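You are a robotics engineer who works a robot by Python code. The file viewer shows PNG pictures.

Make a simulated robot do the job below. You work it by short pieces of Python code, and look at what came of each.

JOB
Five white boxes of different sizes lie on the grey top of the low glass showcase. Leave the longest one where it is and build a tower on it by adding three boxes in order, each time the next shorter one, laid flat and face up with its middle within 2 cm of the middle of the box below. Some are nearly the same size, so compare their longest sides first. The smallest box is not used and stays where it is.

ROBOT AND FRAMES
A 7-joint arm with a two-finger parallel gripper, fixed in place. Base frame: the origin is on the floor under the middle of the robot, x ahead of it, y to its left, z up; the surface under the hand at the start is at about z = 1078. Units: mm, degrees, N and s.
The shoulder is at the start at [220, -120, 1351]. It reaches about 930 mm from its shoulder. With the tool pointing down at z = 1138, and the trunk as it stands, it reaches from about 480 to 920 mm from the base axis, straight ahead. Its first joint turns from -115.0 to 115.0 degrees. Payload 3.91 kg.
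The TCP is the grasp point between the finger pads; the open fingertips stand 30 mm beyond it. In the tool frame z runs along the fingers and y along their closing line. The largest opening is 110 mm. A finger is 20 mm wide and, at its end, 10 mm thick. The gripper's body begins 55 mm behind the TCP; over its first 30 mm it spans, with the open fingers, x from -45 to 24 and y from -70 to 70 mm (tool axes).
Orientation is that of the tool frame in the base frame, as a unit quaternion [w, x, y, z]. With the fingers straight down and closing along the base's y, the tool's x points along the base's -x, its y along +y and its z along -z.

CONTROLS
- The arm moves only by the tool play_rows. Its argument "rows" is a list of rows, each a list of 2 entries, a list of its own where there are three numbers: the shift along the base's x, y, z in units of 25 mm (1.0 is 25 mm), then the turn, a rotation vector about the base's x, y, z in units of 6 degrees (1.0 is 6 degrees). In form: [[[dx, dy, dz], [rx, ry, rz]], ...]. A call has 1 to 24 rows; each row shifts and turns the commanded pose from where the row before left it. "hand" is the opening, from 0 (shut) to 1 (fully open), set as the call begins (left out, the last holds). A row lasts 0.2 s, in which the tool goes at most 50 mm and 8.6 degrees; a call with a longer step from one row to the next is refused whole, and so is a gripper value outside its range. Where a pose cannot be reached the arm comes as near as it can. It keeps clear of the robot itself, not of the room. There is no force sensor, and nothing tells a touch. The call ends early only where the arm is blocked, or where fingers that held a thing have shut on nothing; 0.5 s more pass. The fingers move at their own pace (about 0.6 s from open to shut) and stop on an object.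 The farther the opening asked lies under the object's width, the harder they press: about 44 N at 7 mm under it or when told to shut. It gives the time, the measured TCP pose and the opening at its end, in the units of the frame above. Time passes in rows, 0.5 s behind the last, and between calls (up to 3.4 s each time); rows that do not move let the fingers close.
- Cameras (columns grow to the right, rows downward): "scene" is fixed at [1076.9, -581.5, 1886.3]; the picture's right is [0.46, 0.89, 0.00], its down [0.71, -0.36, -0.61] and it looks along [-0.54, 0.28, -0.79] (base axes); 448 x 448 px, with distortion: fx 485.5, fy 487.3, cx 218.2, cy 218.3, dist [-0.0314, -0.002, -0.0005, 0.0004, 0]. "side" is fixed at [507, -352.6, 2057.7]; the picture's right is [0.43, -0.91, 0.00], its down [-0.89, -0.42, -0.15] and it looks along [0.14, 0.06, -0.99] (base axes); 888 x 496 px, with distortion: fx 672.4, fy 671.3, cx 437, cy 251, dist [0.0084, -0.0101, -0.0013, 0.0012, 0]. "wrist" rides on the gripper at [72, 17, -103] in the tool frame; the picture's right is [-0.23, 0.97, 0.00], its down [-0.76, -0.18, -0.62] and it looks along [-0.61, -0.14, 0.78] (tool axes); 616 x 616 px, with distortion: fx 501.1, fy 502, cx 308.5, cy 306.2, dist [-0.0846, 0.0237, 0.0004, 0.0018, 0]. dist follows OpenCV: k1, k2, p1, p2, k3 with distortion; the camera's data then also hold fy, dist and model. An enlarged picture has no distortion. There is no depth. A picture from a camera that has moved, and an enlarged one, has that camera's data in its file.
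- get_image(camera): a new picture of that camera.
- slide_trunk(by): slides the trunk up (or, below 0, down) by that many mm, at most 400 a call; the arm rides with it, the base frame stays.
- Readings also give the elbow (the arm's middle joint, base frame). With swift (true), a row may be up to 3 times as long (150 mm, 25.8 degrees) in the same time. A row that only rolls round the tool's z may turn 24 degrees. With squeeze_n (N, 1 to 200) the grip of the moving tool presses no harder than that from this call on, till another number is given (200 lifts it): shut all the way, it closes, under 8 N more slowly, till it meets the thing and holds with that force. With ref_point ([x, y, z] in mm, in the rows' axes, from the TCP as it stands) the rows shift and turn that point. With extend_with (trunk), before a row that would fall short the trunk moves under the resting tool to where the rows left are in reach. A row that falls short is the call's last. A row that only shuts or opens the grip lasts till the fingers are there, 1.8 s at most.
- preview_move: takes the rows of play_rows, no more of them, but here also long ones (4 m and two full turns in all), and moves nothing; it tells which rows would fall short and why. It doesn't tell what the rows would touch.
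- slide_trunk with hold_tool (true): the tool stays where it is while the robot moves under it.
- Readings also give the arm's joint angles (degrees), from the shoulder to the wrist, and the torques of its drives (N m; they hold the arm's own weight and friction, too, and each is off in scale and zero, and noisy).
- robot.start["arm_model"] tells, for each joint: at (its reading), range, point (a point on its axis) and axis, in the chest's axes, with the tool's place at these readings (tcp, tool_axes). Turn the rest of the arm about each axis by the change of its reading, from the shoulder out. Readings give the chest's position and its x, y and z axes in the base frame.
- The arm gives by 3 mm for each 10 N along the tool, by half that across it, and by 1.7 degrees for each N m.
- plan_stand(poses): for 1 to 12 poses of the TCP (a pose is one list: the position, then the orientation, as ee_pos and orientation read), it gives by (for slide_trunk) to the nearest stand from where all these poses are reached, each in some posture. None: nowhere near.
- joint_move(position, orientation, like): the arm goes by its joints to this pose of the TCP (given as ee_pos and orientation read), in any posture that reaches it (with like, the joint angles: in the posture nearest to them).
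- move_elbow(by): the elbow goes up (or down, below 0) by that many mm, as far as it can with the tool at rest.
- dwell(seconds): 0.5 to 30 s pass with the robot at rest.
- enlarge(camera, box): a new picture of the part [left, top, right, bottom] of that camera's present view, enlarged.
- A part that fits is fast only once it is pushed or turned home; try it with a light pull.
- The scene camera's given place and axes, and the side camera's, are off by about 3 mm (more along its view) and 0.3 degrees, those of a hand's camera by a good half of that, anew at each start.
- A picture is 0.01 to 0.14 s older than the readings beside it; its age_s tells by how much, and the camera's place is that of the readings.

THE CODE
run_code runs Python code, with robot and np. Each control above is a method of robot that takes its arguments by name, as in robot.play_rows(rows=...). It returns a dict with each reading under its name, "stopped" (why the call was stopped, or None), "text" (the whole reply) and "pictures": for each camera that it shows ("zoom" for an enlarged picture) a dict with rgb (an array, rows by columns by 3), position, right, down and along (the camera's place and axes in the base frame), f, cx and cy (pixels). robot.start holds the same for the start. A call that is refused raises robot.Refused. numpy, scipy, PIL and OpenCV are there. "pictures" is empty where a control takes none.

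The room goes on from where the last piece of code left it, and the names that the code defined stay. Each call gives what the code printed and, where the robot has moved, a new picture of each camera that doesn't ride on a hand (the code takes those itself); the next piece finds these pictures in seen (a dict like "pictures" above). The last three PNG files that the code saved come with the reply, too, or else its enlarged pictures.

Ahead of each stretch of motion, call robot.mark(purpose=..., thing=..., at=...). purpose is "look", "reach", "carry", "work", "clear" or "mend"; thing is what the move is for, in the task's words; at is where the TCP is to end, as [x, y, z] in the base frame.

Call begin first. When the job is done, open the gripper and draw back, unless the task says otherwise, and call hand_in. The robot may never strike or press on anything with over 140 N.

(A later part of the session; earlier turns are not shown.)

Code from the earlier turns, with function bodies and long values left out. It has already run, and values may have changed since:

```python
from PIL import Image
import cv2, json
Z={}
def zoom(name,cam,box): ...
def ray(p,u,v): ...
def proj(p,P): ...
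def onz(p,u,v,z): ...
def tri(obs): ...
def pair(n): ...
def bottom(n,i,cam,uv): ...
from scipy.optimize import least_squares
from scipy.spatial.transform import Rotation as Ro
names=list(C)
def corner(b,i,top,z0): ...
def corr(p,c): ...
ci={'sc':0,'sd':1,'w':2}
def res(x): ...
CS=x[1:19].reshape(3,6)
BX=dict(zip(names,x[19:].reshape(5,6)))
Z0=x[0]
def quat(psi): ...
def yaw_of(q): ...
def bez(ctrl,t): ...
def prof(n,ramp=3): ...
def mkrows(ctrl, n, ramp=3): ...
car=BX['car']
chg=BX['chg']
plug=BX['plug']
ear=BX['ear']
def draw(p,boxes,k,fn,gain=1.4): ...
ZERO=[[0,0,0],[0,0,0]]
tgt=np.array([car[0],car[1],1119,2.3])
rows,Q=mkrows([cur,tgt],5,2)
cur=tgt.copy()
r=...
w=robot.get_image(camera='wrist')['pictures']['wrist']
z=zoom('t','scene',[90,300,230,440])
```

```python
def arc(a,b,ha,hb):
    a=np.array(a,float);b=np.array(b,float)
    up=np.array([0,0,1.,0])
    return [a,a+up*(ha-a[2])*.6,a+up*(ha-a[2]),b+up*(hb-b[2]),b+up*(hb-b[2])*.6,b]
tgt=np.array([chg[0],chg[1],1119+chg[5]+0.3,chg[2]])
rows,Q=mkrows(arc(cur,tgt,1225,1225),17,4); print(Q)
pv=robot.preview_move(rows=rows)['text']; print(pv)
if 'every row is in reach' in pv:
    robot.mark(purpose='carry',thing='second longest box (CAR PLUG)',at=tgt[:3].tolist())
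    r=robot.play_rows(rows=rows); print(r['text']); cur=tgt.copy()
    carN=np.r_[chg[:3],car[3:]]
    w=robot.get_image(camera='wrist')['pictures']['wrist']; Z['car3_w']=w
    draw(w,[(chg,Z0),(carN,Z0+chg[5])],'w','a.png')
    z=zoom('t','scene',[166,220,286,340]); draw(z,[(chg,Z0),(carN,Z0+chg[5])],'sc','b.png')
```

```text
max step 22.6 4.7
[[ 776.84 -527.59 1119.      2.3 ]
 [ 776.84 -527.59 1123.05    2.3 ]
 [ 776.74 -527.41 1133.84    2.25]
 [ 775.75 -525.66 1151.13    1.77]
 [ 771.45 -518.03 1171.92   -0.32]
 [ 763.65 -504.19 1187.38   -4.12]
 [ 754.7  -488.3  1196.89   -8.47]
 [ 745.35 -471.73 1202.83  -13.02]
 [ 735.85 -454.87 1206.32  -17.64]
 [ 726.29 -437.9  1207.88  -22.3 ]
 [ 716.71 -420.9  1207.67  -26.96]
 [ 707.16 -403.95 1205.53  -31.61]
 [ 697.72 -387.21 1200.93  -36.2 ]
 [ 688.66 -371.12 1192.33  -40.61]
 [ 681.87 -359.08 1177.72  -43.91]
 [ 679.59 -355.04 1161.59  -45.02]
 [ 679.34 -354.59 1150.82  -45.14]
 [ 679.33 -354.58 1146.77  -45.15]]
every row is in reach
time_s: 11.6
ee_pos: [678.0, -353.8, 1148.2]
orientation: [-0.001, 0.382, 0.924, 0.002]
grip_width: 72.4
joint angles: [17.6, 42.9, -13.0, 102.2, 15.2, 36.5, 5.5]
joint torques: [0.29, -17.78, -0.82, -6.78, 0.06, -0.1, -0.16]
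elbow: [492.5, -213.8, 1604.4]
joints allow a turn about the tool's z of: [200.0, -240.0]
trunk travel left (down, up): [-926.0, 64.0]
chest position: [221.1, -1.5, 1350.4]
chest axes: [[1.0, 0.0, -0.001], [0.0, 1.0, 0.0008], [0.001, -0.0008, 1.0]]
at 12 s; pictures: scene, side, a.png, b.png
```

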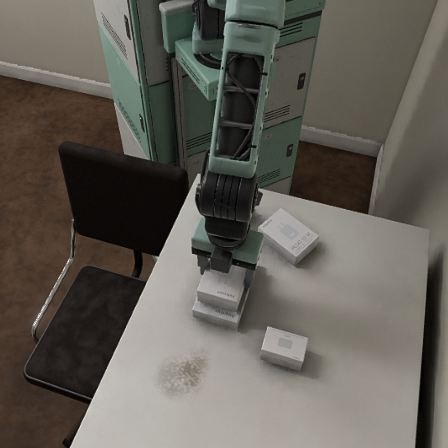

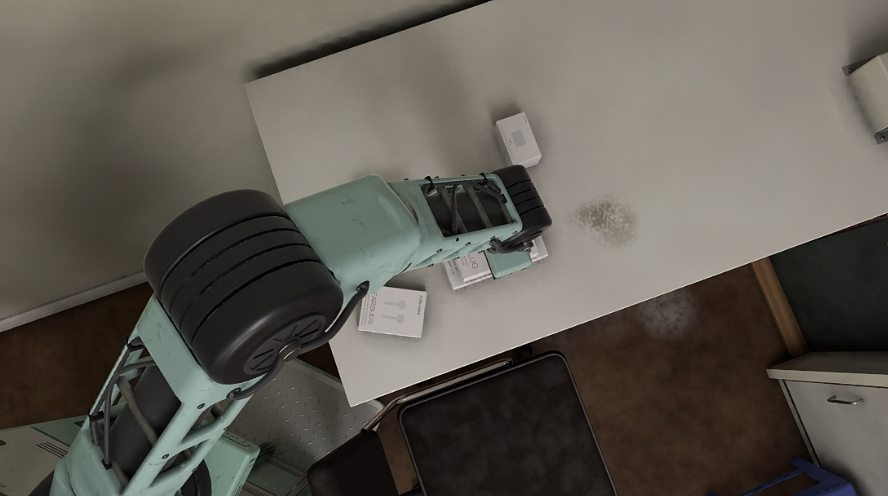

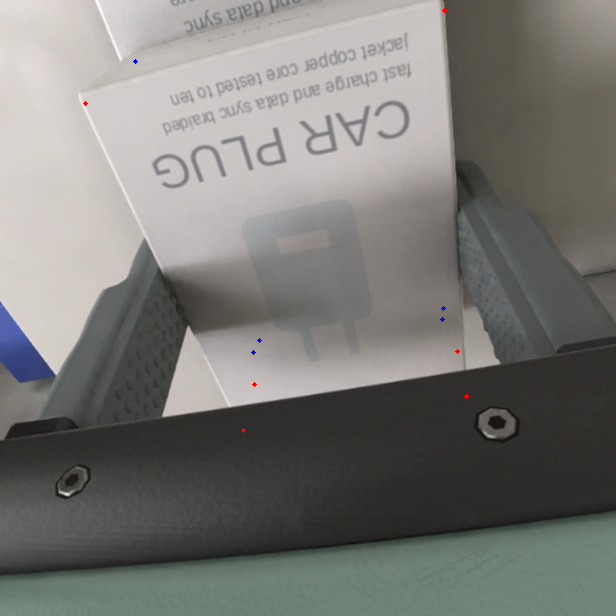

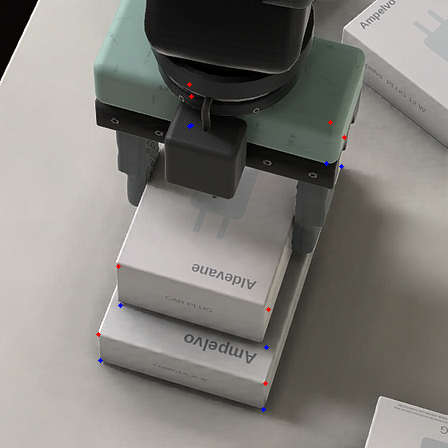

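```python
def clearance(Q,boxes,opening,held=None):
    # least distance from finger points (and held box bottom) to boxes along the path
    t=np.linspace(0,len(Q)-1,len(Q)*6); QQ=np.array([np.interp(t,np.arange(len(Q)),Q[:,k]) for k in range(4)]).T
    if held is None: pts=np.array([[a,s*(opening/2+b),c] for a in(-10,10) for s in(-1,1) for b in (0,12) for c in(-30,-10,10,40)]+[[a,b,55] for a in(-24,0,45) for b in(-70,-35,0,35,70)])
    else:
        L,W,dz=held; pts=np.array([[a,b,dz] for a in np.linspace(-L/2,L/2,7) for b in np.linspace(-W/2,W/2,5)])
    out=[]
    for q in QQ:
        P=Ro.from_euler('z',q[3],degrees=True).apply(pts)+q[:3]; m=1e9
        for b,z in boxes:
            l=Ro.from_euler('z',-b[2],degrees=True).apply(P-[b[0],b[1],z+b[5]/2])
            m=min(m,np.linalg.norm(np.maximum(abs(l)-b[3:]/2,0),axis=1).min())
        out.append(m)
    return np.array(out).reshape(-1,6).min(1).round(0)
up=np.array([0,0,1.,0])
tgt=np.array([plug[0],plug[1]-0.7,1172,plug[2]+180])
rows,Q=mkrows([cur,cur+50*up,cur+80*up,cur+100*up,tgt+60*up,tgt+30*up,tgt],16,3); print(Q)
obst=[(chg,Z0),(carN,Z0+chg[5]),(plug,Z0),(ear,Z0),(BX['otg'],Z0)]
cl=clearance(Q,obst,99); print(cl)
pv=robot.preview_move(rows=rows)['text']; print(pv)
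if 'every row is in reach' in pv and cl.min()>=9 and abs(np.diff(Q[:,3])).max()<8.5:
    robot.mark(purpose='clear',thing='second longest box (CAR PLUG)',at=cur[:3].tolist())
    r=robot.play_rows(rows=[ZERO],hand=0.9); print(r['ee_pos'],r['grip_width'],r['time_s'])
    assert r['grip_width']>92
    robot.mark(purpose='reach',thing='third longest box (PLUG 12 W)',at=[float(tgt[0]),float(tgt[1]),1117.])
    r=robot.play_rows(rows=rows); print(r['text']); cur=tgt.copy()
    w=robot.get_image(camera='wrist')['pictures']['wrist']; Z['plug1_w']=w
    draw(w,obst,'w','a.png')
    z=zoom('t1_sc','scene',[166,220,286,340]); draw(z,obst[:2],'sc','b.png')
```

```text
max step 24.4 5.9
[[ 679.33 -354.58 1146.77  -45.15]
 [ 679.33 -354.58 1152.46  -45.15]
 [ 679.32 -354.51 1167.62  -45.12]
 [ 678.83 -352.68 1191.93  -44.41]
 [ 676.19 -342.7  1212.53  -40.55]
 [ 672.38 -328.28 1221.6   -34.97]
 [ 668.38 -313.16 1225.59  -29.12]
 [ 664.35 -297.91 1227.05  -23.21]
 [ 660.31 -282.64 1226.88  -17.3 ]
 [ 656.27 -267.38 1225.41  -11.4 ]
 [ 652.25 -252.18 1222.73   -5.52]
 [ 648.25 -237.06 1218.72    0.33]
 [ 644.3  -222.1  1213.      6.12]
 [ 640.45 -207.56 1204.37   11.75]
 [ 637.52 -196.45 1191.32   16.05]
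 [ 636.67 -193.25 1177.68   17.29]
 [ 636.65 -193.16 1172.     17.32]]
[12. 13. 13. 17. 34. 44. 49. 51. 51. 49. 46. 42. 38. 37. 38. 37. 33.]
every row is in reach
[677.8, -354.9, 1147.1] 99.5 12.5
time_s: 16.8
ee_pos: [635.7, -193.3, 1172.5]
orientation: [-0.002, -0.151, 0.989, 0.001]
grip_width: 99.5
joint angles: [10.5, 30.9, 0.8, 121.1, -0.9, 28.1, -26.4]
joint torques: [0.73, -14.71, 0.05, -6.48, 0.05, -0.03, -0.13]
elbow: [443.5, -162.1, 1659.8]
joints allow a turn about the tool's z of: [260.0, -200.0]
trunk travel left (down, up): [-926.0, 64.0]
chest position: [221.0, -0.9, 1350.2]
chest axes: [[1.0, 0.0, -0.001], [0.0, 1.0, 0.0006], [0.001, -0.0006, 1.0]]
at 17 s; pictures: scene, side, a.png, b.png
```

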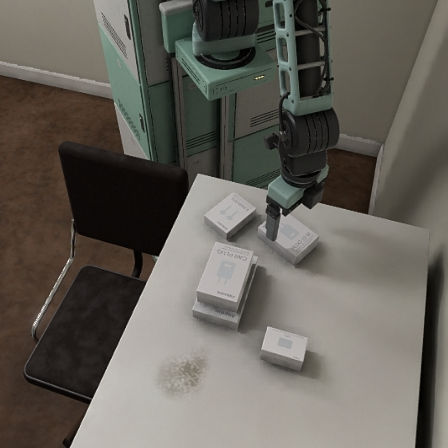

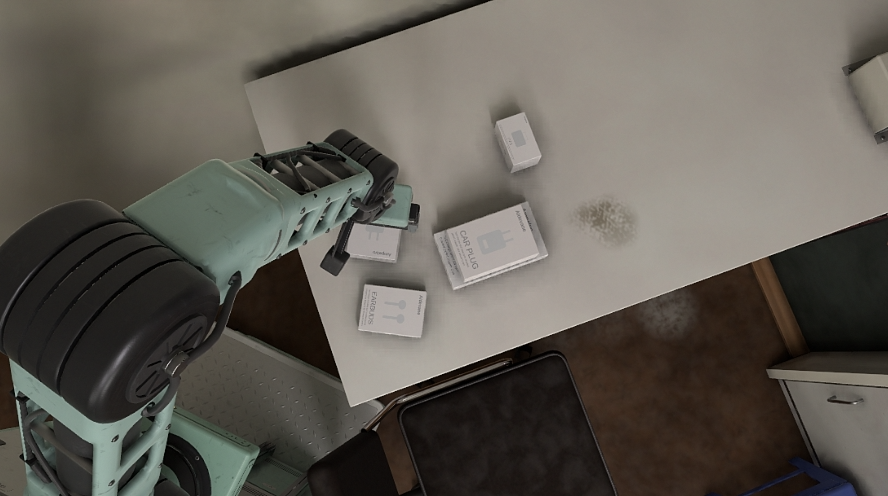

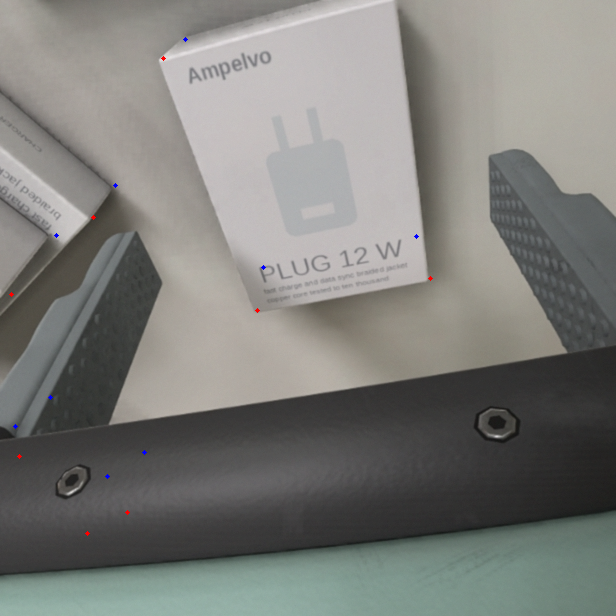

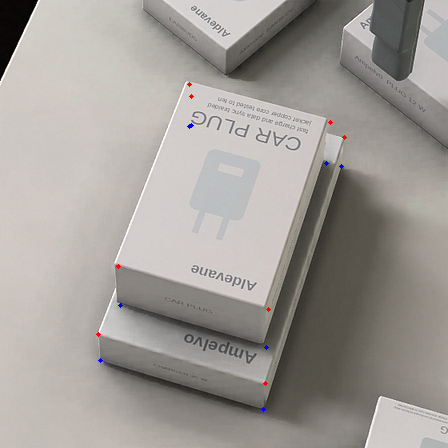

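```python
tgt=cur.copy(); tgt[2]=1117
rows,Q=mkrows([cur,tgt],5,2); cl=clearance(Q,obst,99); print(cl); assert cl.min()>8
r=robot.play_rows(rows=rows); print(r['ee_pos'],r['joint torques'],r['stopped']); cur=tgt.copy()
if r['stopped'] is None and np.linalg.norm(np.array(r['ee_pos'])-tgt[:3])<4:
    r=robot.play_rows(rows=[ZERO],hand=0); print(r['text'])
w=robot.get_image(camera='wrist')['pictures']['wrist']; Z['plug2_w']=w
draw(w,obst,'w','a.png')
z=zoom('t','scene',[228,166,348,286]); draw(z,[(plug,Z0)],'sc','b.png')
```

```text
max step 17.2 0.0
[29. 21. 14. 14. 14. 14.]
[638.5, -191.8, 1117.2] [-0.25, -16.6, 0.18, -5.33, 0.05, -0.05, -0.05] None
time_s: 20.4
ee_pos: [635.3, -193.7, 1117.2]
orientation: [-0.002, -0.151, 0.989, 0.001]
grip_width: 69.1
joint angles: [10.4, 38.5, 0.7, 120.8, -1.1, 20.9, -26.1]
joint torques: [0.24, -16.11, 0.44, -4.98, 0.03, 0.15, -0.12]
elbow: [481.6, -169.0, 1626.9]
joints allow a turn about the tool's z of: [260.0, -200.0]
trunk travel left (down, up): [-926.0, 64.0]
chest position: [221.1, -1.0, 1350.2]
chest axes: [[1.0, 0.0, -0.001], [0.0, 1.0, 0.0006], [0.001, -0.0006, 1.0]]
at 20 s; pictures: scene, side, a.png, b.png
```

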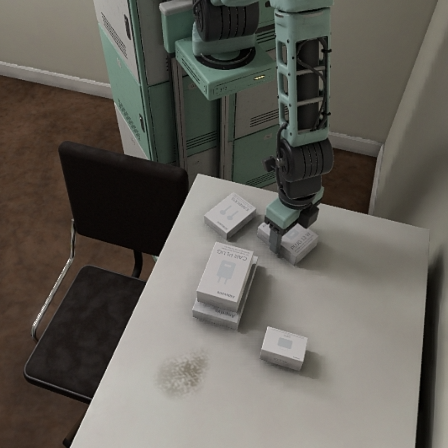

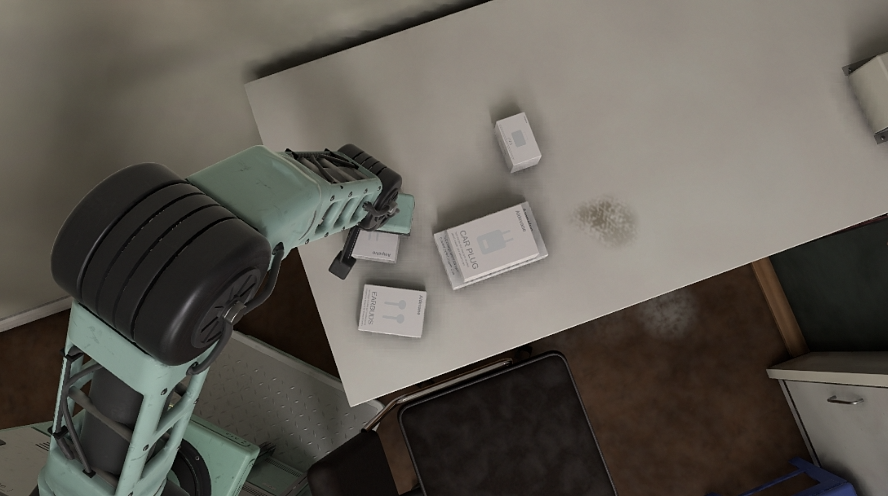

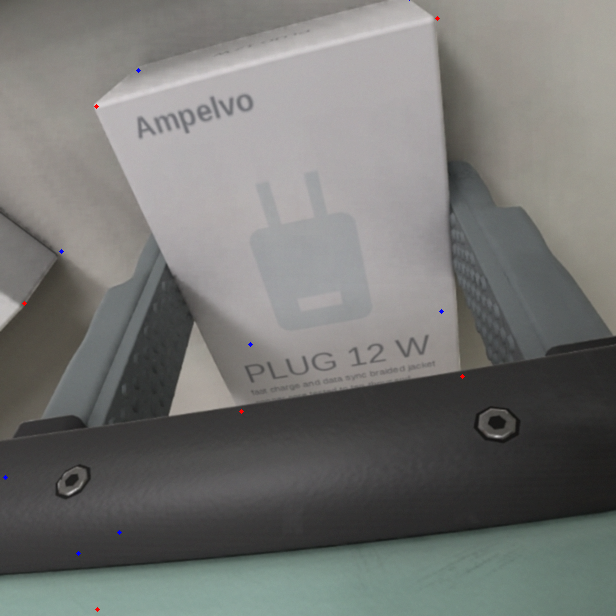

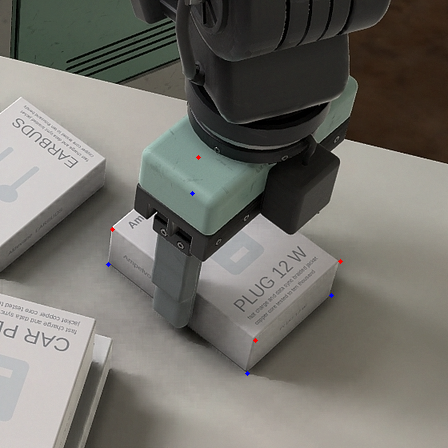

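```python
carN[:2]=[678.2,-355.0]
tgt=np.array([678.8,-354.8,1117+chg[5]+car[5]-0.2,chg[2]])
rows,Q=mkrows([cur,cur+70*up,cur+110*up,cur+135*up,tgt+65*up,tgt+45*up,tgt+30*up,tgt],18,4); print(Q)
obst=[(chg,Z0),(carN,Z0+chg[5]),(ear,Z0),(BX['otg'],Z0)]
cl=clearance(Q,obst,70,held=(100,95,Z0-1117)); print(cl)
pv=robot.preview_move(rows=rows)['text']; print(pv)
if 'every row is in reach' in pv and cl[4:-5].min()>=20:
    robot.mark(purpose='carry',thing='third longest box (PLUG 12 W)',at=tgt[:3].tolist())
    r=robot.play_rows(rows=rows); print(r['text']); cur=tgt.copy()
    plugN=np.r_[tgt[:2],chg[2],plug[3:]]
    tower=[(chg,Z0),(carN,Z0+chg[5]),(plugN,Z0+chg[5]+car[5])]
    w=robot.get_image(camera='wrist')['pictures']['wrist']
    draw(w,tower,'w','a.png')
    z=zoom('t','scene',[166,215,286,335]); draw(z,tower,'sc','b.png')
```

```text
max step 25.9 6.0
[[ 636.65 -193.16 1117.     17.32]
 [ 636.65 -193.16 1121.31   17.32]
 [ 636.65 -193.17 1132.81   17.32]
 [ 636.69 -193.33 1151.49   17.26]
 [ 637.14 -195.04 1177.11   16.6 ]
 [ 639.08 -202.51 1201.86   13.71]
 [ 642.46 -215.47 1217.22    8.7 ]
 [ 646.3  -230.19 1225.88    3.01]
 [ 650.27 -245.39 1230.98   -2.87]
 [ 654.28 -260.77 1233.87   -8.81]
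 [ 658.3  -276.21 1235.16  -14.77]
 [ 662.34 -291.67 1235.08  -20.75]
 [ 666.36 -307.11 1233.64  -26.71]
 [ 670.37 -322.47 1230.55  -32.65]
 [ 674.32 -337.6  1224.79  -38.5 ]
 [ 677.58 -350.12 1213.94  -43.34]
 [ 678.74 -354.57 1197.74  -45.06]
 [ 678.8  -354.8  1186.26  -45.15]
 [ 678.8  -354.8  1181.95  -45.15]]
[36. 36. 36. 36. 44. 47. 45. 45. 47. 51. 52. 52. 51. 47. 41. 30. 15.  4.
  0.]
every row is in reach
time_s: 22.4
ee_pos: [648.4, -242.8, 1231.6]
orientation: [0.002, 0.019, 1.0, 0.002]
grip_width: 65.7
joint angles: [12.9, 26.0, -3.9, 115.1, 3.1, 38.7, -16.7]
joint torques: [-0.41, -14.6, -0.02, -7.76, 0.01, 0.04, -0.22]
elbow: [415.9, -165.6, 1679.4]
joints allow a turn about the tool's z of: [240.0, -210.0]
trunk travel left (down, up): [-926.0, 64.0]
chest position: [221.0, -1.1, 1350.2]
chest axes: [[1.0, 0.0001, -0.001], [-0.0001, 1.0, 0.0008], [0.001, -0.0008, 1.0]]
stopped in row 8: the held thing left the tool; the commanded pose is now the measured one
at 23 s; pictures: scene, side, a.png, b.png
```

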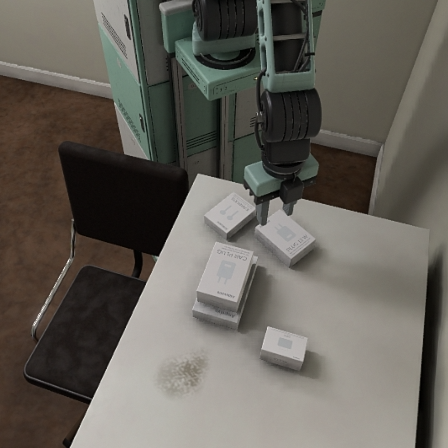

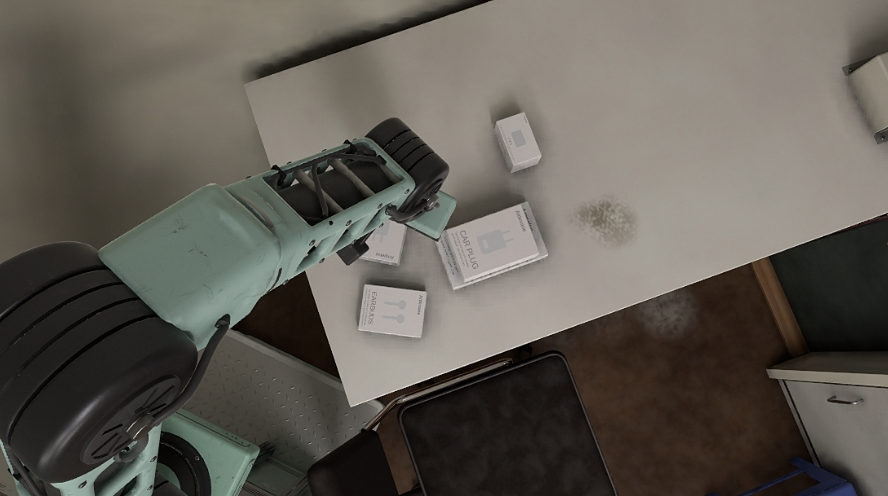

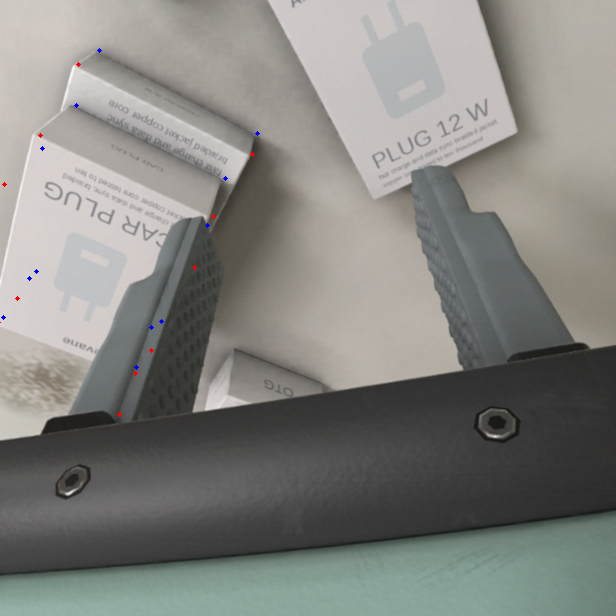

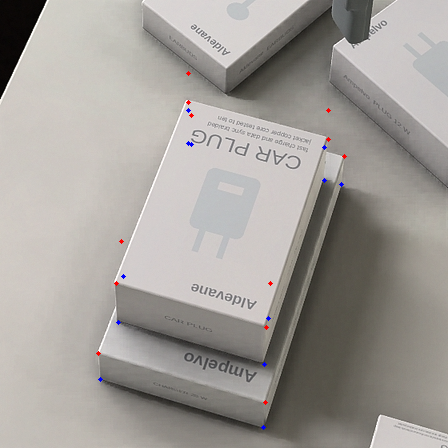

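```python
print(r['stopped'])
cur=np.r_[r['ee_pos'],yaw_of(r['orientation'])]; print(cur)
g=robot.get_image(camera='wrist'); print(g['text'])
u,v=286,238;h=40
zoom('p2_sc','scene',[u-h,v-h,u+h,v+h]); u,v=376,224;h=46
zoom('p2_sd','side',[u-int(h*1.79),v-h,u+int(h*1.79),v+h]); pair('p2')
z=zoom('p2_w','wrist',[260,0,540,280]); Image.fromarray(np.clip(z['rgb']*1.4,0,255).astype(np.uint8)).save('a.png')
```

```text
stopped in row 8: the held thing left the tool; the commanded pose is now the measured one
[ 648.4  -242.8  1231.6    -2.18]
taken
(448, 448, 3) (498, 888, 3)
at 25 s; pictures: p2.png, a.png
```

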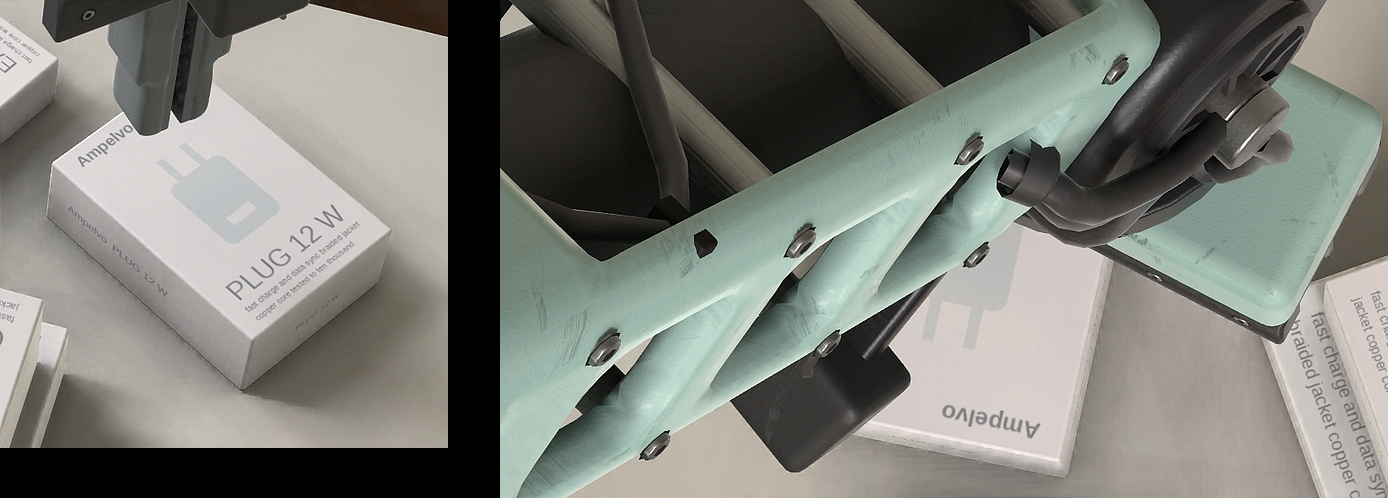

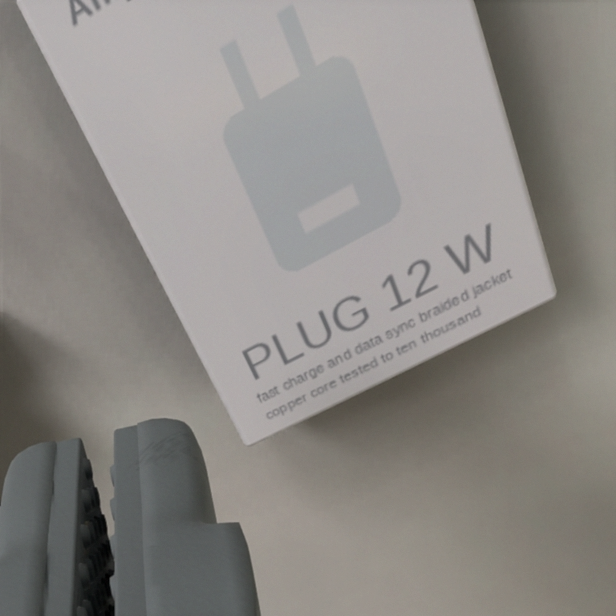

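```python
def fitpose(b,z,obs,free_z=False):
    def f(x):
        bb=np.r_[x[:3],b[3:]]; zz=z+(x[3] if free_z else 0)
        return np.concatenate([proj(corr(Z[c],CS[ci[c.split('_')[1]]]),corner(bb,i,top,zz))-uv for i,top,c,uv in obs])
    s=least_squares(f,np.r_[b[:3],0] if free_z else b[:3]); print('fit',s.x,'rms',np.sqrt((s.fun**2).mean()).round(1)); return np.r_[s.x[:3],b[3:]]
obs=[(0,1,'p2_sc',(51,166)),(0,0,'p2_sc',(46,218)),(3,1,'p2_sc',(250,341)),(3,0,'p2_sc',(243,391)),(2,1,'p2_sc',(393,230)),(0,1,'p2_sd',(561,462)),(3,1,'p2_w',(247,446)),(2,1,'p2_w',(556,296))]
plug2=fitpose(plug,Z0,obs)
tgt=np.array([plug2[0],plug2[1],1165,plug2[2]+180])
rows,Q=mkrows([cur,tgt+45*up,tgt],7,3); print(Q)
cl=clearance(Q,obst+[(plug2,Z0)],99); print(cl, clearance(Q,obst+[(plug2,Z0)],0))
assert cl.min()>15
robot.mark(purpose='mend',thing='third longest box (PLUG 12 W), slipped from the fingers',at=[float(tgt[0]),float(tgt[1]),1116.])
r=robot.play_rows(rows=rows,hand=0.9); print(r['text']); cur=tgt.copy()
w=robot.get_image(camera='wrist')['pictures']['wrist']
draw(w,obst+[(plug2,Z0)],'w','a.png')
```

```text
fit [ 636.47 -199.92 -165.97] rms 1.5
max step 19.8 4.5
[[ 648.4  -242.8  1231.6    -2.18]
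 [ 647.63 -240.03 1230.16   -1.13]
 [ 645.6  -232.73 1225.82    1.63]
 [ 642.41 -221.27 1216.85    5.96]
 [ 639.1  -209.38 1202.11   10.45]
 [ 637.06 -202.03 1183.82   13.23]
 [ 636.52 -200.07 1170.27   13.97]
 [ 636.47 -199.92 1165.     14.03]]
[55. 52. 46. 39. 33. 32. 31. 27.] [67. 67. 68. 68. 54. 39. 27. 23.]
time_s: 27.0
ee_pos: [638.7, -197.8, 1166.9]
orientation: [0.0, -0.121, 0.993, 0.004]
grip_width: 99.1
joint angles: [11.3, 31.9, 0.6, 120.6, 0.0, 27.6, -24.8]
joint torques: [0.02, -14.82, 0.21, -5.78, 0.13, -0.04, -0.05]
elbow: [449.0, -166.7, 1652.9]
joints allow a turn about the tool's z of: [260.0, -210.0]
trunk travel left (down, up): [-926.0, 64.0]
chest position: [221.0, -1.0, 1350.2]
chest axes: [[1.0, 0.0, -0.001], [0.0, 1.0, 0.0006], [0.001, -0.0006, 1.0]]
at 27 s; pictures: scene, side, a.png
```

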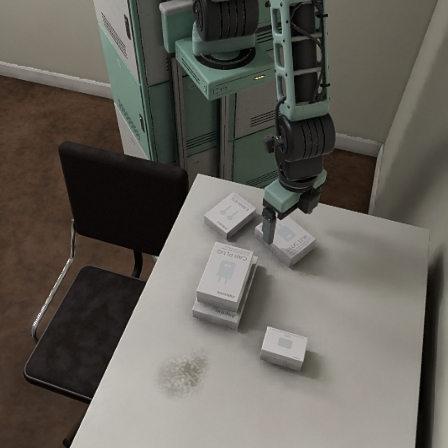

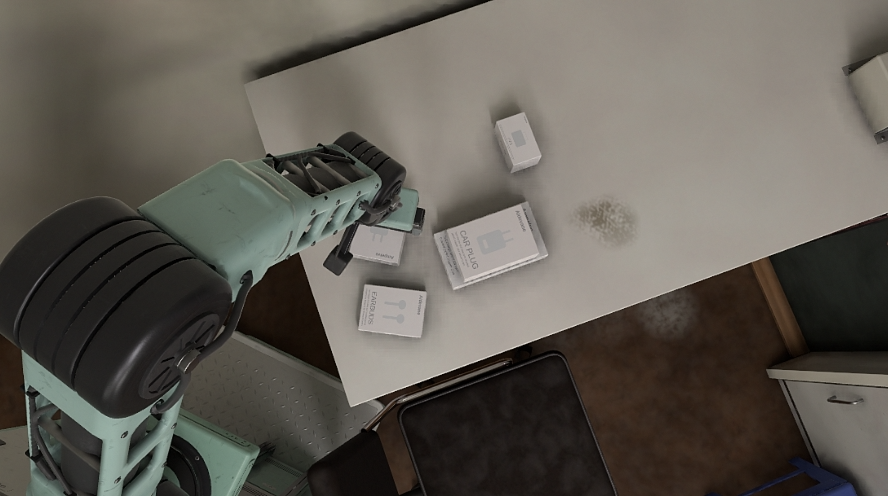

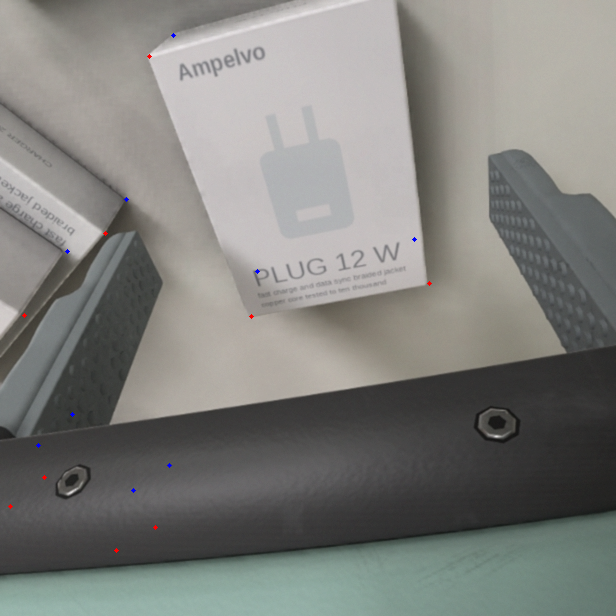

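```python
tgt=cur.copy(); tgt[2]=1115
rows,Q=mkrows([cur,tgt],5,2); cl=clearance(Q,obst+[(plug2,Z0)],99); print(cl); assert cl.min()>8
r=robot.play_rows(rows=rows); print(r['ee_pos'],r['joint torques'],r['stopped']); cur=tgt.copy()
if r['stopped'] is None and np.linalg.norm(np.array(r['ee_pos'])-tgt[:3])<4.5:
    r=robot.play_rows(rows=[ZERO],hand=0,squeeze_n=38); print(r['text'])
G=r
w=robot.get_image(camera='wrist')['pictures']['wrist']
draw(w,obst+[(plug2,Z0)],'w','a.png')
```

```text
max step 15.6 0.0
[24. 18. 14. 14. 14. 14.]
[637.6, -200.3, 1115.6] [-0.01, -16.2, 0.31, -5.49, 0.03, -0.04, -0.04] None
time_s: 30.0
ee_pos: [637.4, -200.7, 1115.8]
orientation: [0.002, -0.121, 0.993, 0.002]
grip_width: 68.4
joint angles: [11.4, 38.8, 0.6, 120.6, -0.2, 20.3, -24.8]
joint torques: [0.79, -15.86, 0.58, -5.74, 0.01, 0.12, -0.19]
elbow: [483.4, -170.9, 1624.2]
joints allow a turn about the tool's z of: [260.0, -210.0]
trunk travel left (down, up): [-926.0, 64.0]
chest position: [221.1, -1.0, 1350.2]
chest axes: [[1.0, 0.0, -0.001], [0.0, 1.0, 0.0006], [0.001, -0.0006, 1.0]]
at 30 s; pictures: scene, side, a.png
```

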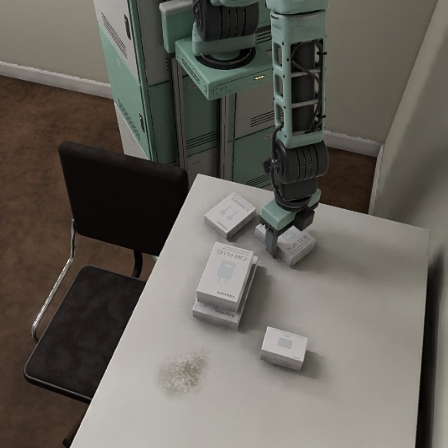

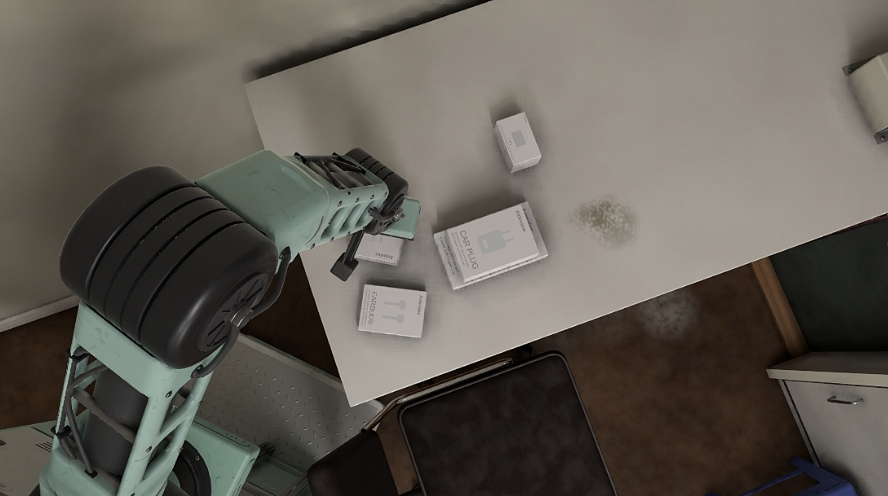

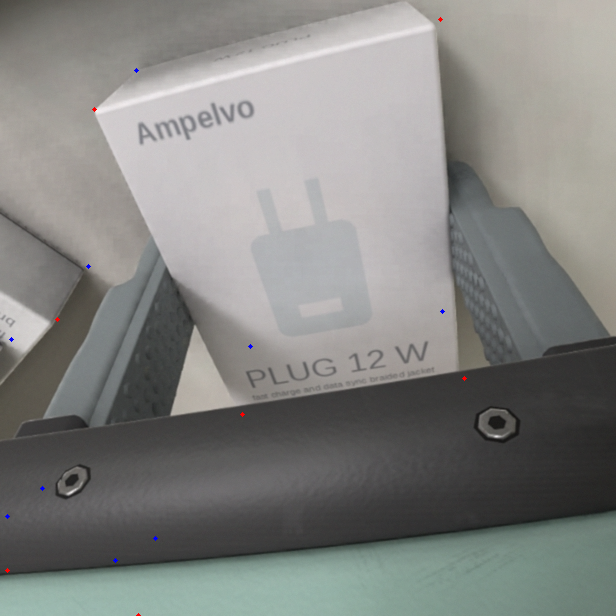

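```python
place=np.array([678.8,-354.8,1115+chg[5]+car[5]-0.2,chg[2]])
tgt=place+12*up
rows,Q=mkrows([cur,cur+65*up,cur+100*up,cur+120*up,tgt+40*up,tgt+28*up,tgt+16*up,tgt],19,5); print(Q)
cl=clearance(Q,obst,70,held=(100,95,Z0-1115)); print(cl)
pv=robot.preview_move(rows=rows)['text']; print(pv)
if 'every row is in reach' in pv and cl[:-5].min()>=20:
    robot.mark(purpose='carry',thing='third longest box (PLUG 12 W)',at=place[:3].tolist())
    r=robot.play_rows(rows=rows); print(r['text']); cur=tgt.copy()
    w=robot.get_image(camera='wrist')['pictures']['wrist']
    draw(w,tower,'w','a.png')
    z=zoom('t','scene',[166,215,286,335]); draw(z,tower,'sc','b.png')
```

```text
max step 23.2 5.4
[[ 636.47 -199.92 1115.     14.03]
 [ 636.47 -199.92 1118.14   14.03]
 [ 636.48 -199.92 1126.52   14.03]
 [ 636.49 -199.98 1140.14   14.01]
 [ 636.66 -200.58 1158.95   13.78]
 [ 637.69 -204.36 1181.83   12.33]
 [ 640.45 -214.48 1199.74    8.47]
 [ 644.02 -227.53 1209.84    3.48]
 [ 647.79 -241.32 1215.84   -1.79]
 [ 651.62 -255.35 1219.58   -7.15]
 [ 655.48 -269.47 1221.87  -12.55]
 [ 659.35 -283.64 1223.06  -17.96]
 [ 663.23 -297.81 1223.3   -23.37]
 [ 667.1  -311.99 1222.58  -28.79]
 [ 670.96 -326.13 1220.71  -34.19]
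 [ 674.49 -339.04 1217.35  -39.12]
 [ 677.17 -348.83 1212.15  -42.87]
 [ 678.64 -354.2  1203.35  -44.92]
 [ 678.8  -354.8  1195.09  -45.15]
 [ 678.8  -354.8  1191.95  -45.15]]
[30. 30. 30. 29. 32. 38. 34. 34. 34. 38. 41. 42. 43. 42. 40. 36. 31. 23.
 15. 12.]
every row is in reach
time_s: 34.3
ee_pos: [678.5, -355.0, 1191.5]
orientation: [0.003, 0.384, 0.923, 0.003]
grip_width: 67.9
joint angles: [17.2, 38.4, -13.7, 101.6, 13.2, 41.4, 7.2]
joint torques: [0.8, -18.03, -0.95, -7.62, 0.01, -0.06, -0.16]
elbow: [472.3, -206.6, 1626.9]
joints allow a turn about the tool's z of: [200.0, -240.0]
trunk travel left (down, up): [-926.0, 64.0]
chest position: [221.1, -1.2, 1350.1]
chest axes: [[1.0, 0.0, -0.0011], [0.0, 1.0, 0.0008], [0.0011, -0.0008, 1.0]]
at 34 s; pictures: scene, side, a.png, b.png
```

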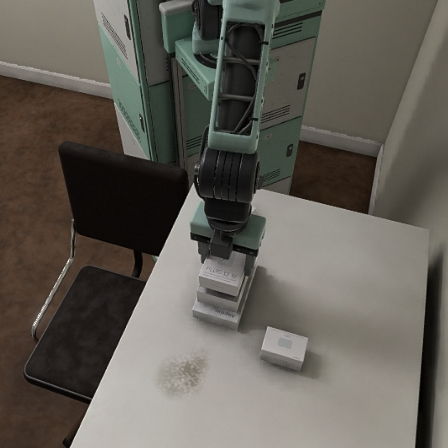

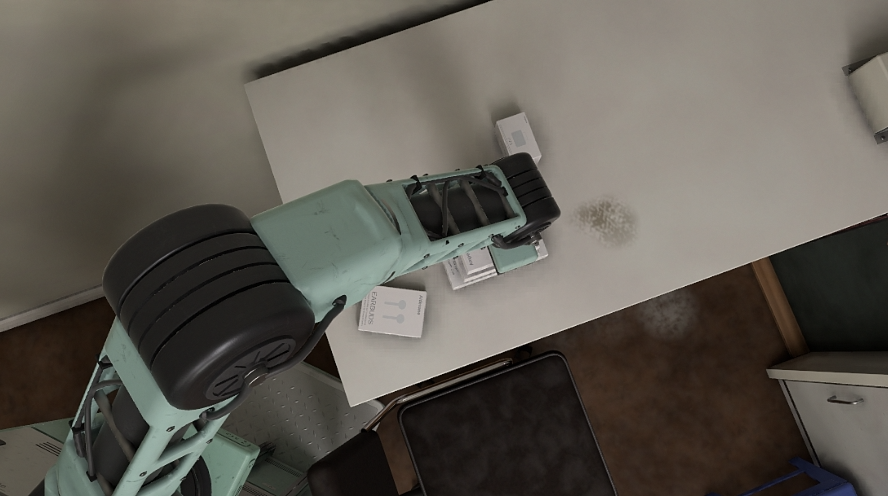

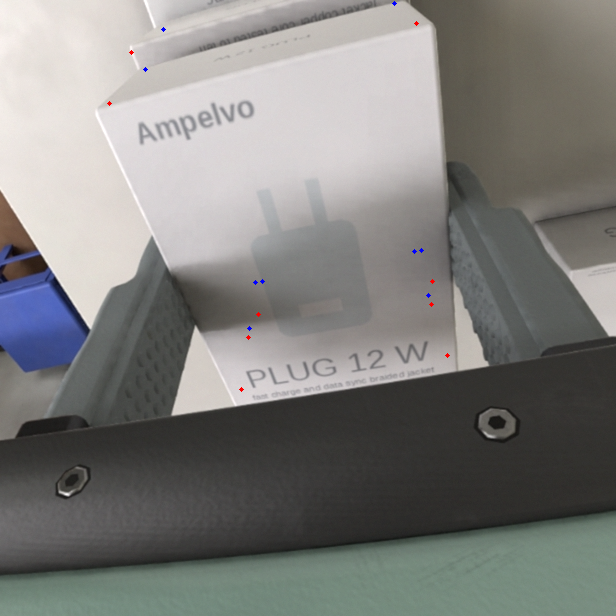

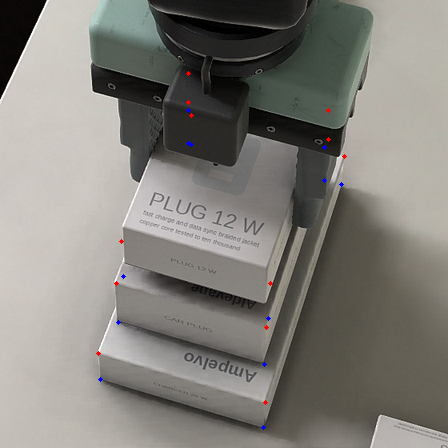

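```python
place[2]+=0.5
rows1,Q=mkrows([cur,place],3,2)
tgt=np.array([ear[0]-0.5,ear[1]-0.3,1160,ear[2]])
rows,Q=mkrows([place,place+50*up,place+75*up,place+90*up,tgt+105*up,tgt+80*up,tgt+45*up,tgt],15,3); print(Q)
obst=tower+[(ear,Z0),(BX['otg'],Z0)]
cl=clearance(Q,obst,96); print(cl); assert cl.min()>9
r=robot.play_rows(rows=rows1); print(r['ee_pos'],r['joint torques'],r['grip_width'],r['stopped']); cur=place.copy()
assert r['stopped'] is None and r['grip_width']>65 and np.linalg.norm(np.array(r['ee_pos'])-place[:3])<4
pv=robot.preview_move(rows=rows)['text']; print(pv); assert 'every row is in reach' in pv
robot.mark(purpose='clear',thing='third longest box (PLUG 12 W)',at=cur[:3].tolist())
r=robot.play_rows(rows=[ZERO],hand=0.87); print(r['ee_pos'],r['grip_width'],r['time_s'])
assert r['grip_width']>90
robot.mark(purpose='reach',thing='fourth longest box (EARBUDS)',at=[float(tgt[0]),float(tgt[1]),1114.])
r=robot.play_rows(rows=rows); print(r['text']); cur=tgt.copy()
w=robot.get_image(camera='wrist')['pictures']['wrist']; Z['ear1_w']=w
draw(w,obst,'w','a.png')
z=zoom('t2_sc','scene',[166,205,296,335]); draw(z,obst,'sc','b.png')
```

```text
max step 6.6 0.0
max step 24.7 3.4
[[ 678.8  -354.8  1180.45  -45.15]
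 [ 678.8  -354.8  1185.59  -45.15]
 [ 678.75 -354.77 1199.3   -45.16]
 [ 677.24 -353.87 1221.43  -45.43]
 [ 666.94 -347.76 1242.11  -47.32]
 [ 649.6  -337.47 1251.36  -50.49]
 [ 631.07 -326.48 1254.63  -53.89]
 [ 612.38 -315.38 1254.72  -57.31]
 [ 593.76 -304.34 1252.34  -60.72]
 [ 575.43 -293.46 1247.33  -64.08]
 [ 557.85 -283.02 1238.66  -67.29]
 [ 542.73 -274.06 1223.79  -70.06]
 [ 534.58 -269.22 1201.    -71.55]
 [ 533.1  -268.34 1178.85  -71.82]
 [ 533.04 -268.3  1165.14  -71.84]
 [ 533.04 -268.3  1160.    -71.84]]
[12. 13. 13. 16. 32. 42. 46. 47. 48. 51. 58. 66. 65. 46. 34. 30.]
[677.9, -355.6, 1181.4] [-1.05, -15.04, -0.28, -7.26, 0.26, -0.15, -0.04] 67.9 None
every row is in reach
[677.8, -354.7, 1179.6] 96.1 35.9
time_s: 39.3
ee_pos: [534.0, -268.8, 1158.9]
orientation: [0.002, 0.584, 0.812, 0.002]
grip_width: 96.1
joint angles: [12.3, 27.1, -15.0, 135.7, 21.7, 18.9, 25.2]
joint torques: [0.93, -12.41, -0.55, -4.82, 0.11, -0.06, -0.15]
elbow: [416.8, -175.4, 1670.5]
joints allow a turn about the tool's z of: [190.0, -280.0]
trunk travel left (down, up): [-926.0, 64.0]
chest position: [220.9, -1.0, 1350.2]
chest axes: [[1.0, 0.0, -0.0009], [0.0, 1.0, 0.0007], [0.0009, -0.0007, 1.0]]
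at 39 s; pictures: scene, side, a.png, b.png
```

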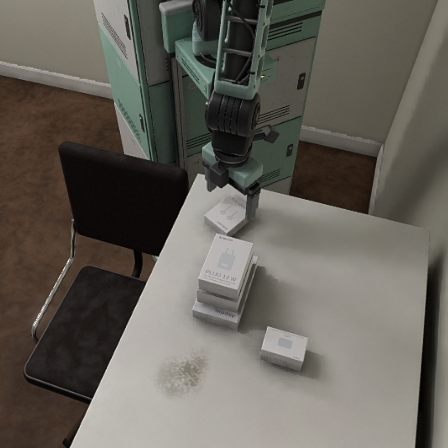

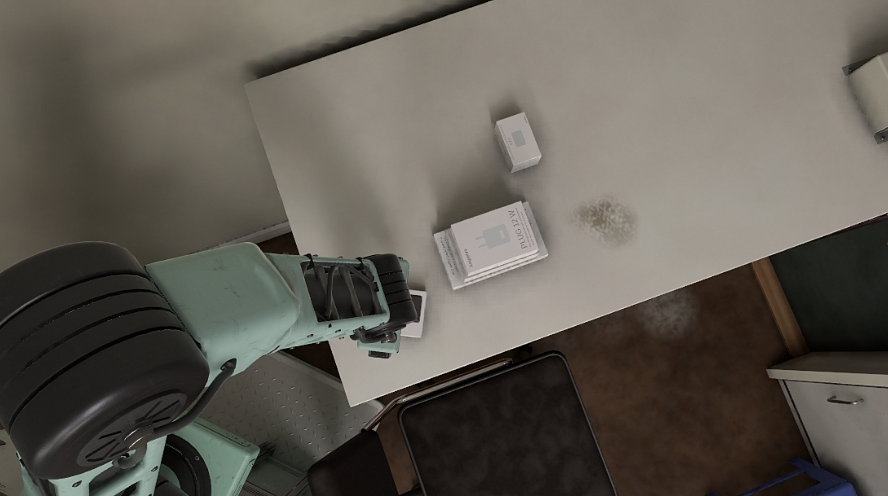

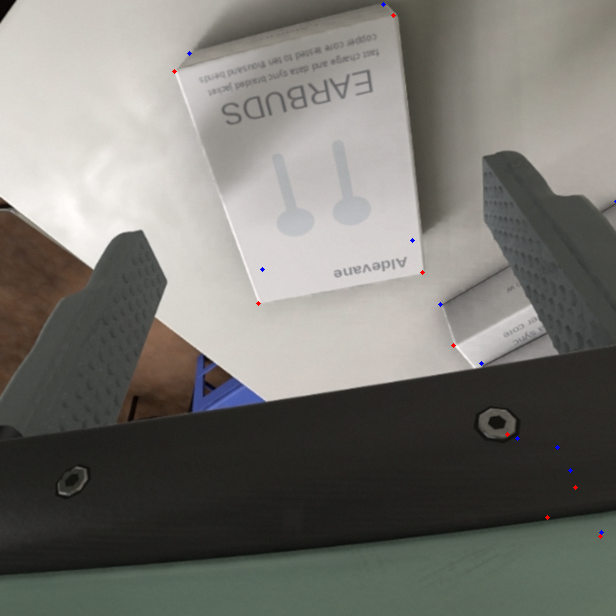

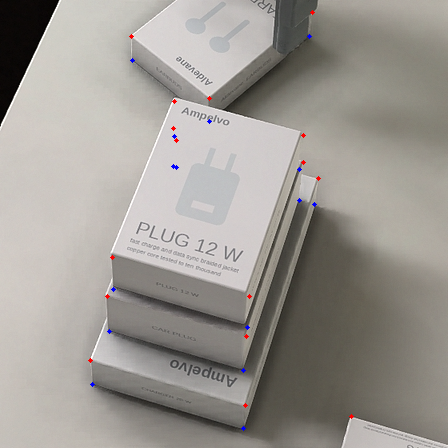

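```python
tgt=cur.copy(); tgt[2]=1114.5
rows,Q=mkrows([cur,tgt],5,2); cl=clearance(Q,obst,96); print(cl); assert cl.min()>8
r=robot.play_rows(rows=rows); print(r['ee_pos'],r['joint torques'],r['stopped']); cur=tgt.copy()
if r['stopped'] is None and np.linalg.norm(np.array(r['ee_pos'])-tgt[:3])<4.5:
    r=robot.play_rows(rows=[ZERO],hand=0); print(r['text'])
G=r
w=robot.get_image(camera='wrist')['pictures']['wrist']
draw(w,obst,'w','a.png')
```

```text
max step 14.2 0.0
[27. 21. 15. 15. 15. 15.]
[533.2, -268.0, 1113.5] [-0.01, -13.62, -0.27, -3.76, 0.08, -0.07, -0.06] None
time_s: 42.0
ee_pos: [533.0, -268.5, 1113.7]
orientation: [0.0, 0.584, 0.811, 0.001]
grip_width: 63.8
joint angles: [17.9, 34.4, -8.5, 135.3, 25.3, 11.7, 21.7]
joint torques: [0.97, -13.72, -0.1, -3.72, 0.0, 0.1, -0.17]
elbow: [452.6, -202.5, 1644.0]
joints allow a turn about the tool's z of: [200.0, -290.0]
trunk travel left (down, up): [-926.0, 64.0]
chest position: [220.9, -1.1, 1350.2]
chest axes: [[1.0, 0.0, -0.0009], [0.0, 1.0, 0.0007], [0.0009, -0.0007, 1.0]]
at 42 s; pictures: scene, side, a.png
```

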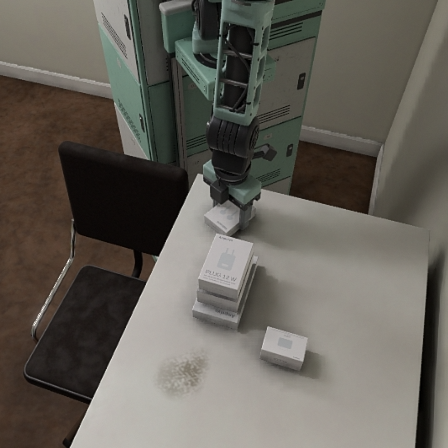

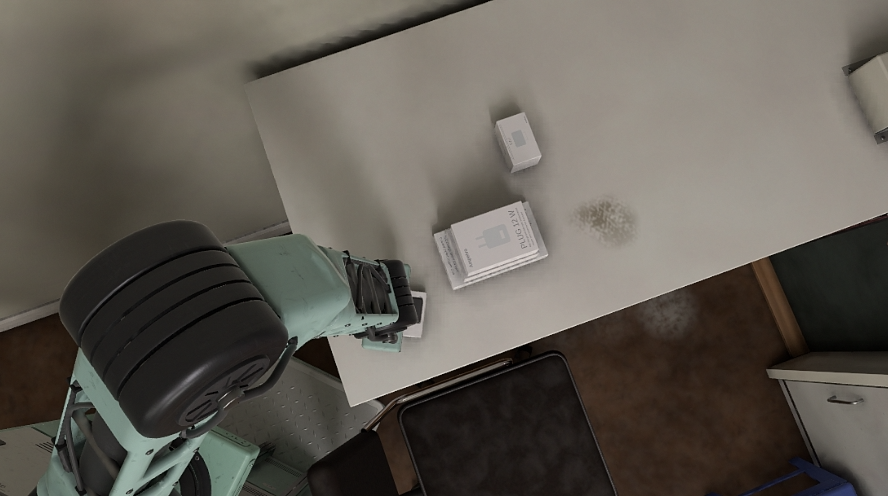

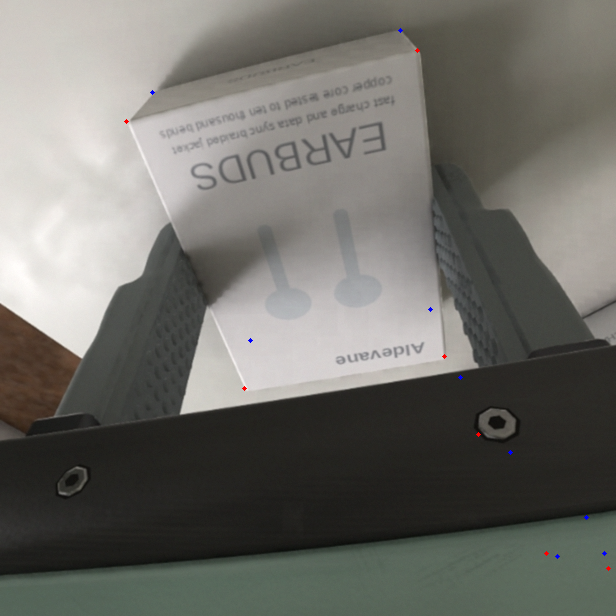

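```python
H3=chg[5]+car[5]+plug[5]
tgt=np.array([678.5,-355.0,1114+H3+0.3,chg[2]])
rows,Q=mkrows([cur,cur+80*up,cur+125*up,cur+150*up,cur+160*up,tgt+50*up,tgt+38*up,tgt+26*up,tgt],21,5); print(Q)
cl=clearance(Q,tower,64,held=(90,90,Z0-1114)); print(cl)
pv=robot.preview_move(rows=rows)['text']; print(pv)
if 'every row is in reach' in pv and cl[:-5].min()>=20:
    robot.mark(purpose='carry',thing='fourth longest box (EARBUDS)',at=tgt[:3].tolist())
    r=robot.play_rows(rows=rows); print(r['text']); cur=tgt.copy()
    earN=np.r_[tgt[:2],chg[2],ear[3:]]; tower4=tower+[(earN,Z0+H3)]
    w=robot.get_image(camera='wrist')['pictures']['wrist']
    draw(w,tower4,'w','a.png')
    z=zoom('t','scene',[166,205,296,335]); draw(z,tower4,'sc','b.png')
```

```text
max step 21.2 2.8
[[ 533.04 -268.3  1114.5   -71.84]
 [ 533.04 -268.3  1117.05  -71.84]
 [ 533.04 -268.3  1123.83  -71.84]
 [ 533.04 -268.3  1134.86  -71.84]
 [ 533.04 -268.31 1150.13  -71.84]
 [ 533.1  -268.34 1169.64  -71.83]
 [ 533.45 -268.55 1190.85  -71.76]
 [ 534.89 -269.41 1211.95  -71.5 ]
 [ 539.72 -272.29 1231.97  -70.61]
 [ 550.58 -278.76 1246.68  -68.62]
 [ 564.92 -287.3  1254.26  -65.99]
 [ 580.11 -296.36 1257.69  -63.2 ]
 [ 595.49 -305.53 1258.86  -60.38]
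 [ 610.9  -314.71 1258.52  -57.55]
 [ 626.27 -323.87 1256.96  -54.73]
 [ 641.54 -332.97 1254.16  -51.93]
 [ 656.6  -341.94 1249.66  -49.17]
 [ 669.75 -349.78 1242.5   -46.75]
 [ 677.18 -354.21 1231.56  -45.39]
 [ 678.45 -354.97 1220.73  -45.16]
 [ 678.5  -355.   1213.94  -45.15]
 [ 678.5  -355.   1211.4   -45.15]]
[32. 32. 32. 32. 32. 40. 49. 51. 50. 48. 47. 47. 47. 47. 45. 42. 37. 30.
 19.  9.  3.  0.]
every row is in reach
time_s: 46.4
ee_pos: [678.8, -353.1, 1215.8]
orientation: [0.001, 0.386, 0.923, 0.002]
grip_width: 63.5
joint angles: [16.0, 36.3, -15.0, 101.0, 13.0, 44.2, 7.7]
joint torques: [0.88, -13.67, -0.76, -6.6, 0.08, -0.68, -0.13]
elbow: [461.6, -203.2, 1636.4]
joints allow a turn about the tool's z of: [200.0, -240.0]
trunk travel left (down, up): [-926.0, 64.0]
chest position: [220.7, -1.0, 1350.5]
chest axes: [[1.0, 0.0, -0.0007], [0.0, 1.0, 0.0006], [0.0007, -0.0006, 1.0]]
at 46 s; pictures: scene, side, a.png, b.png
```

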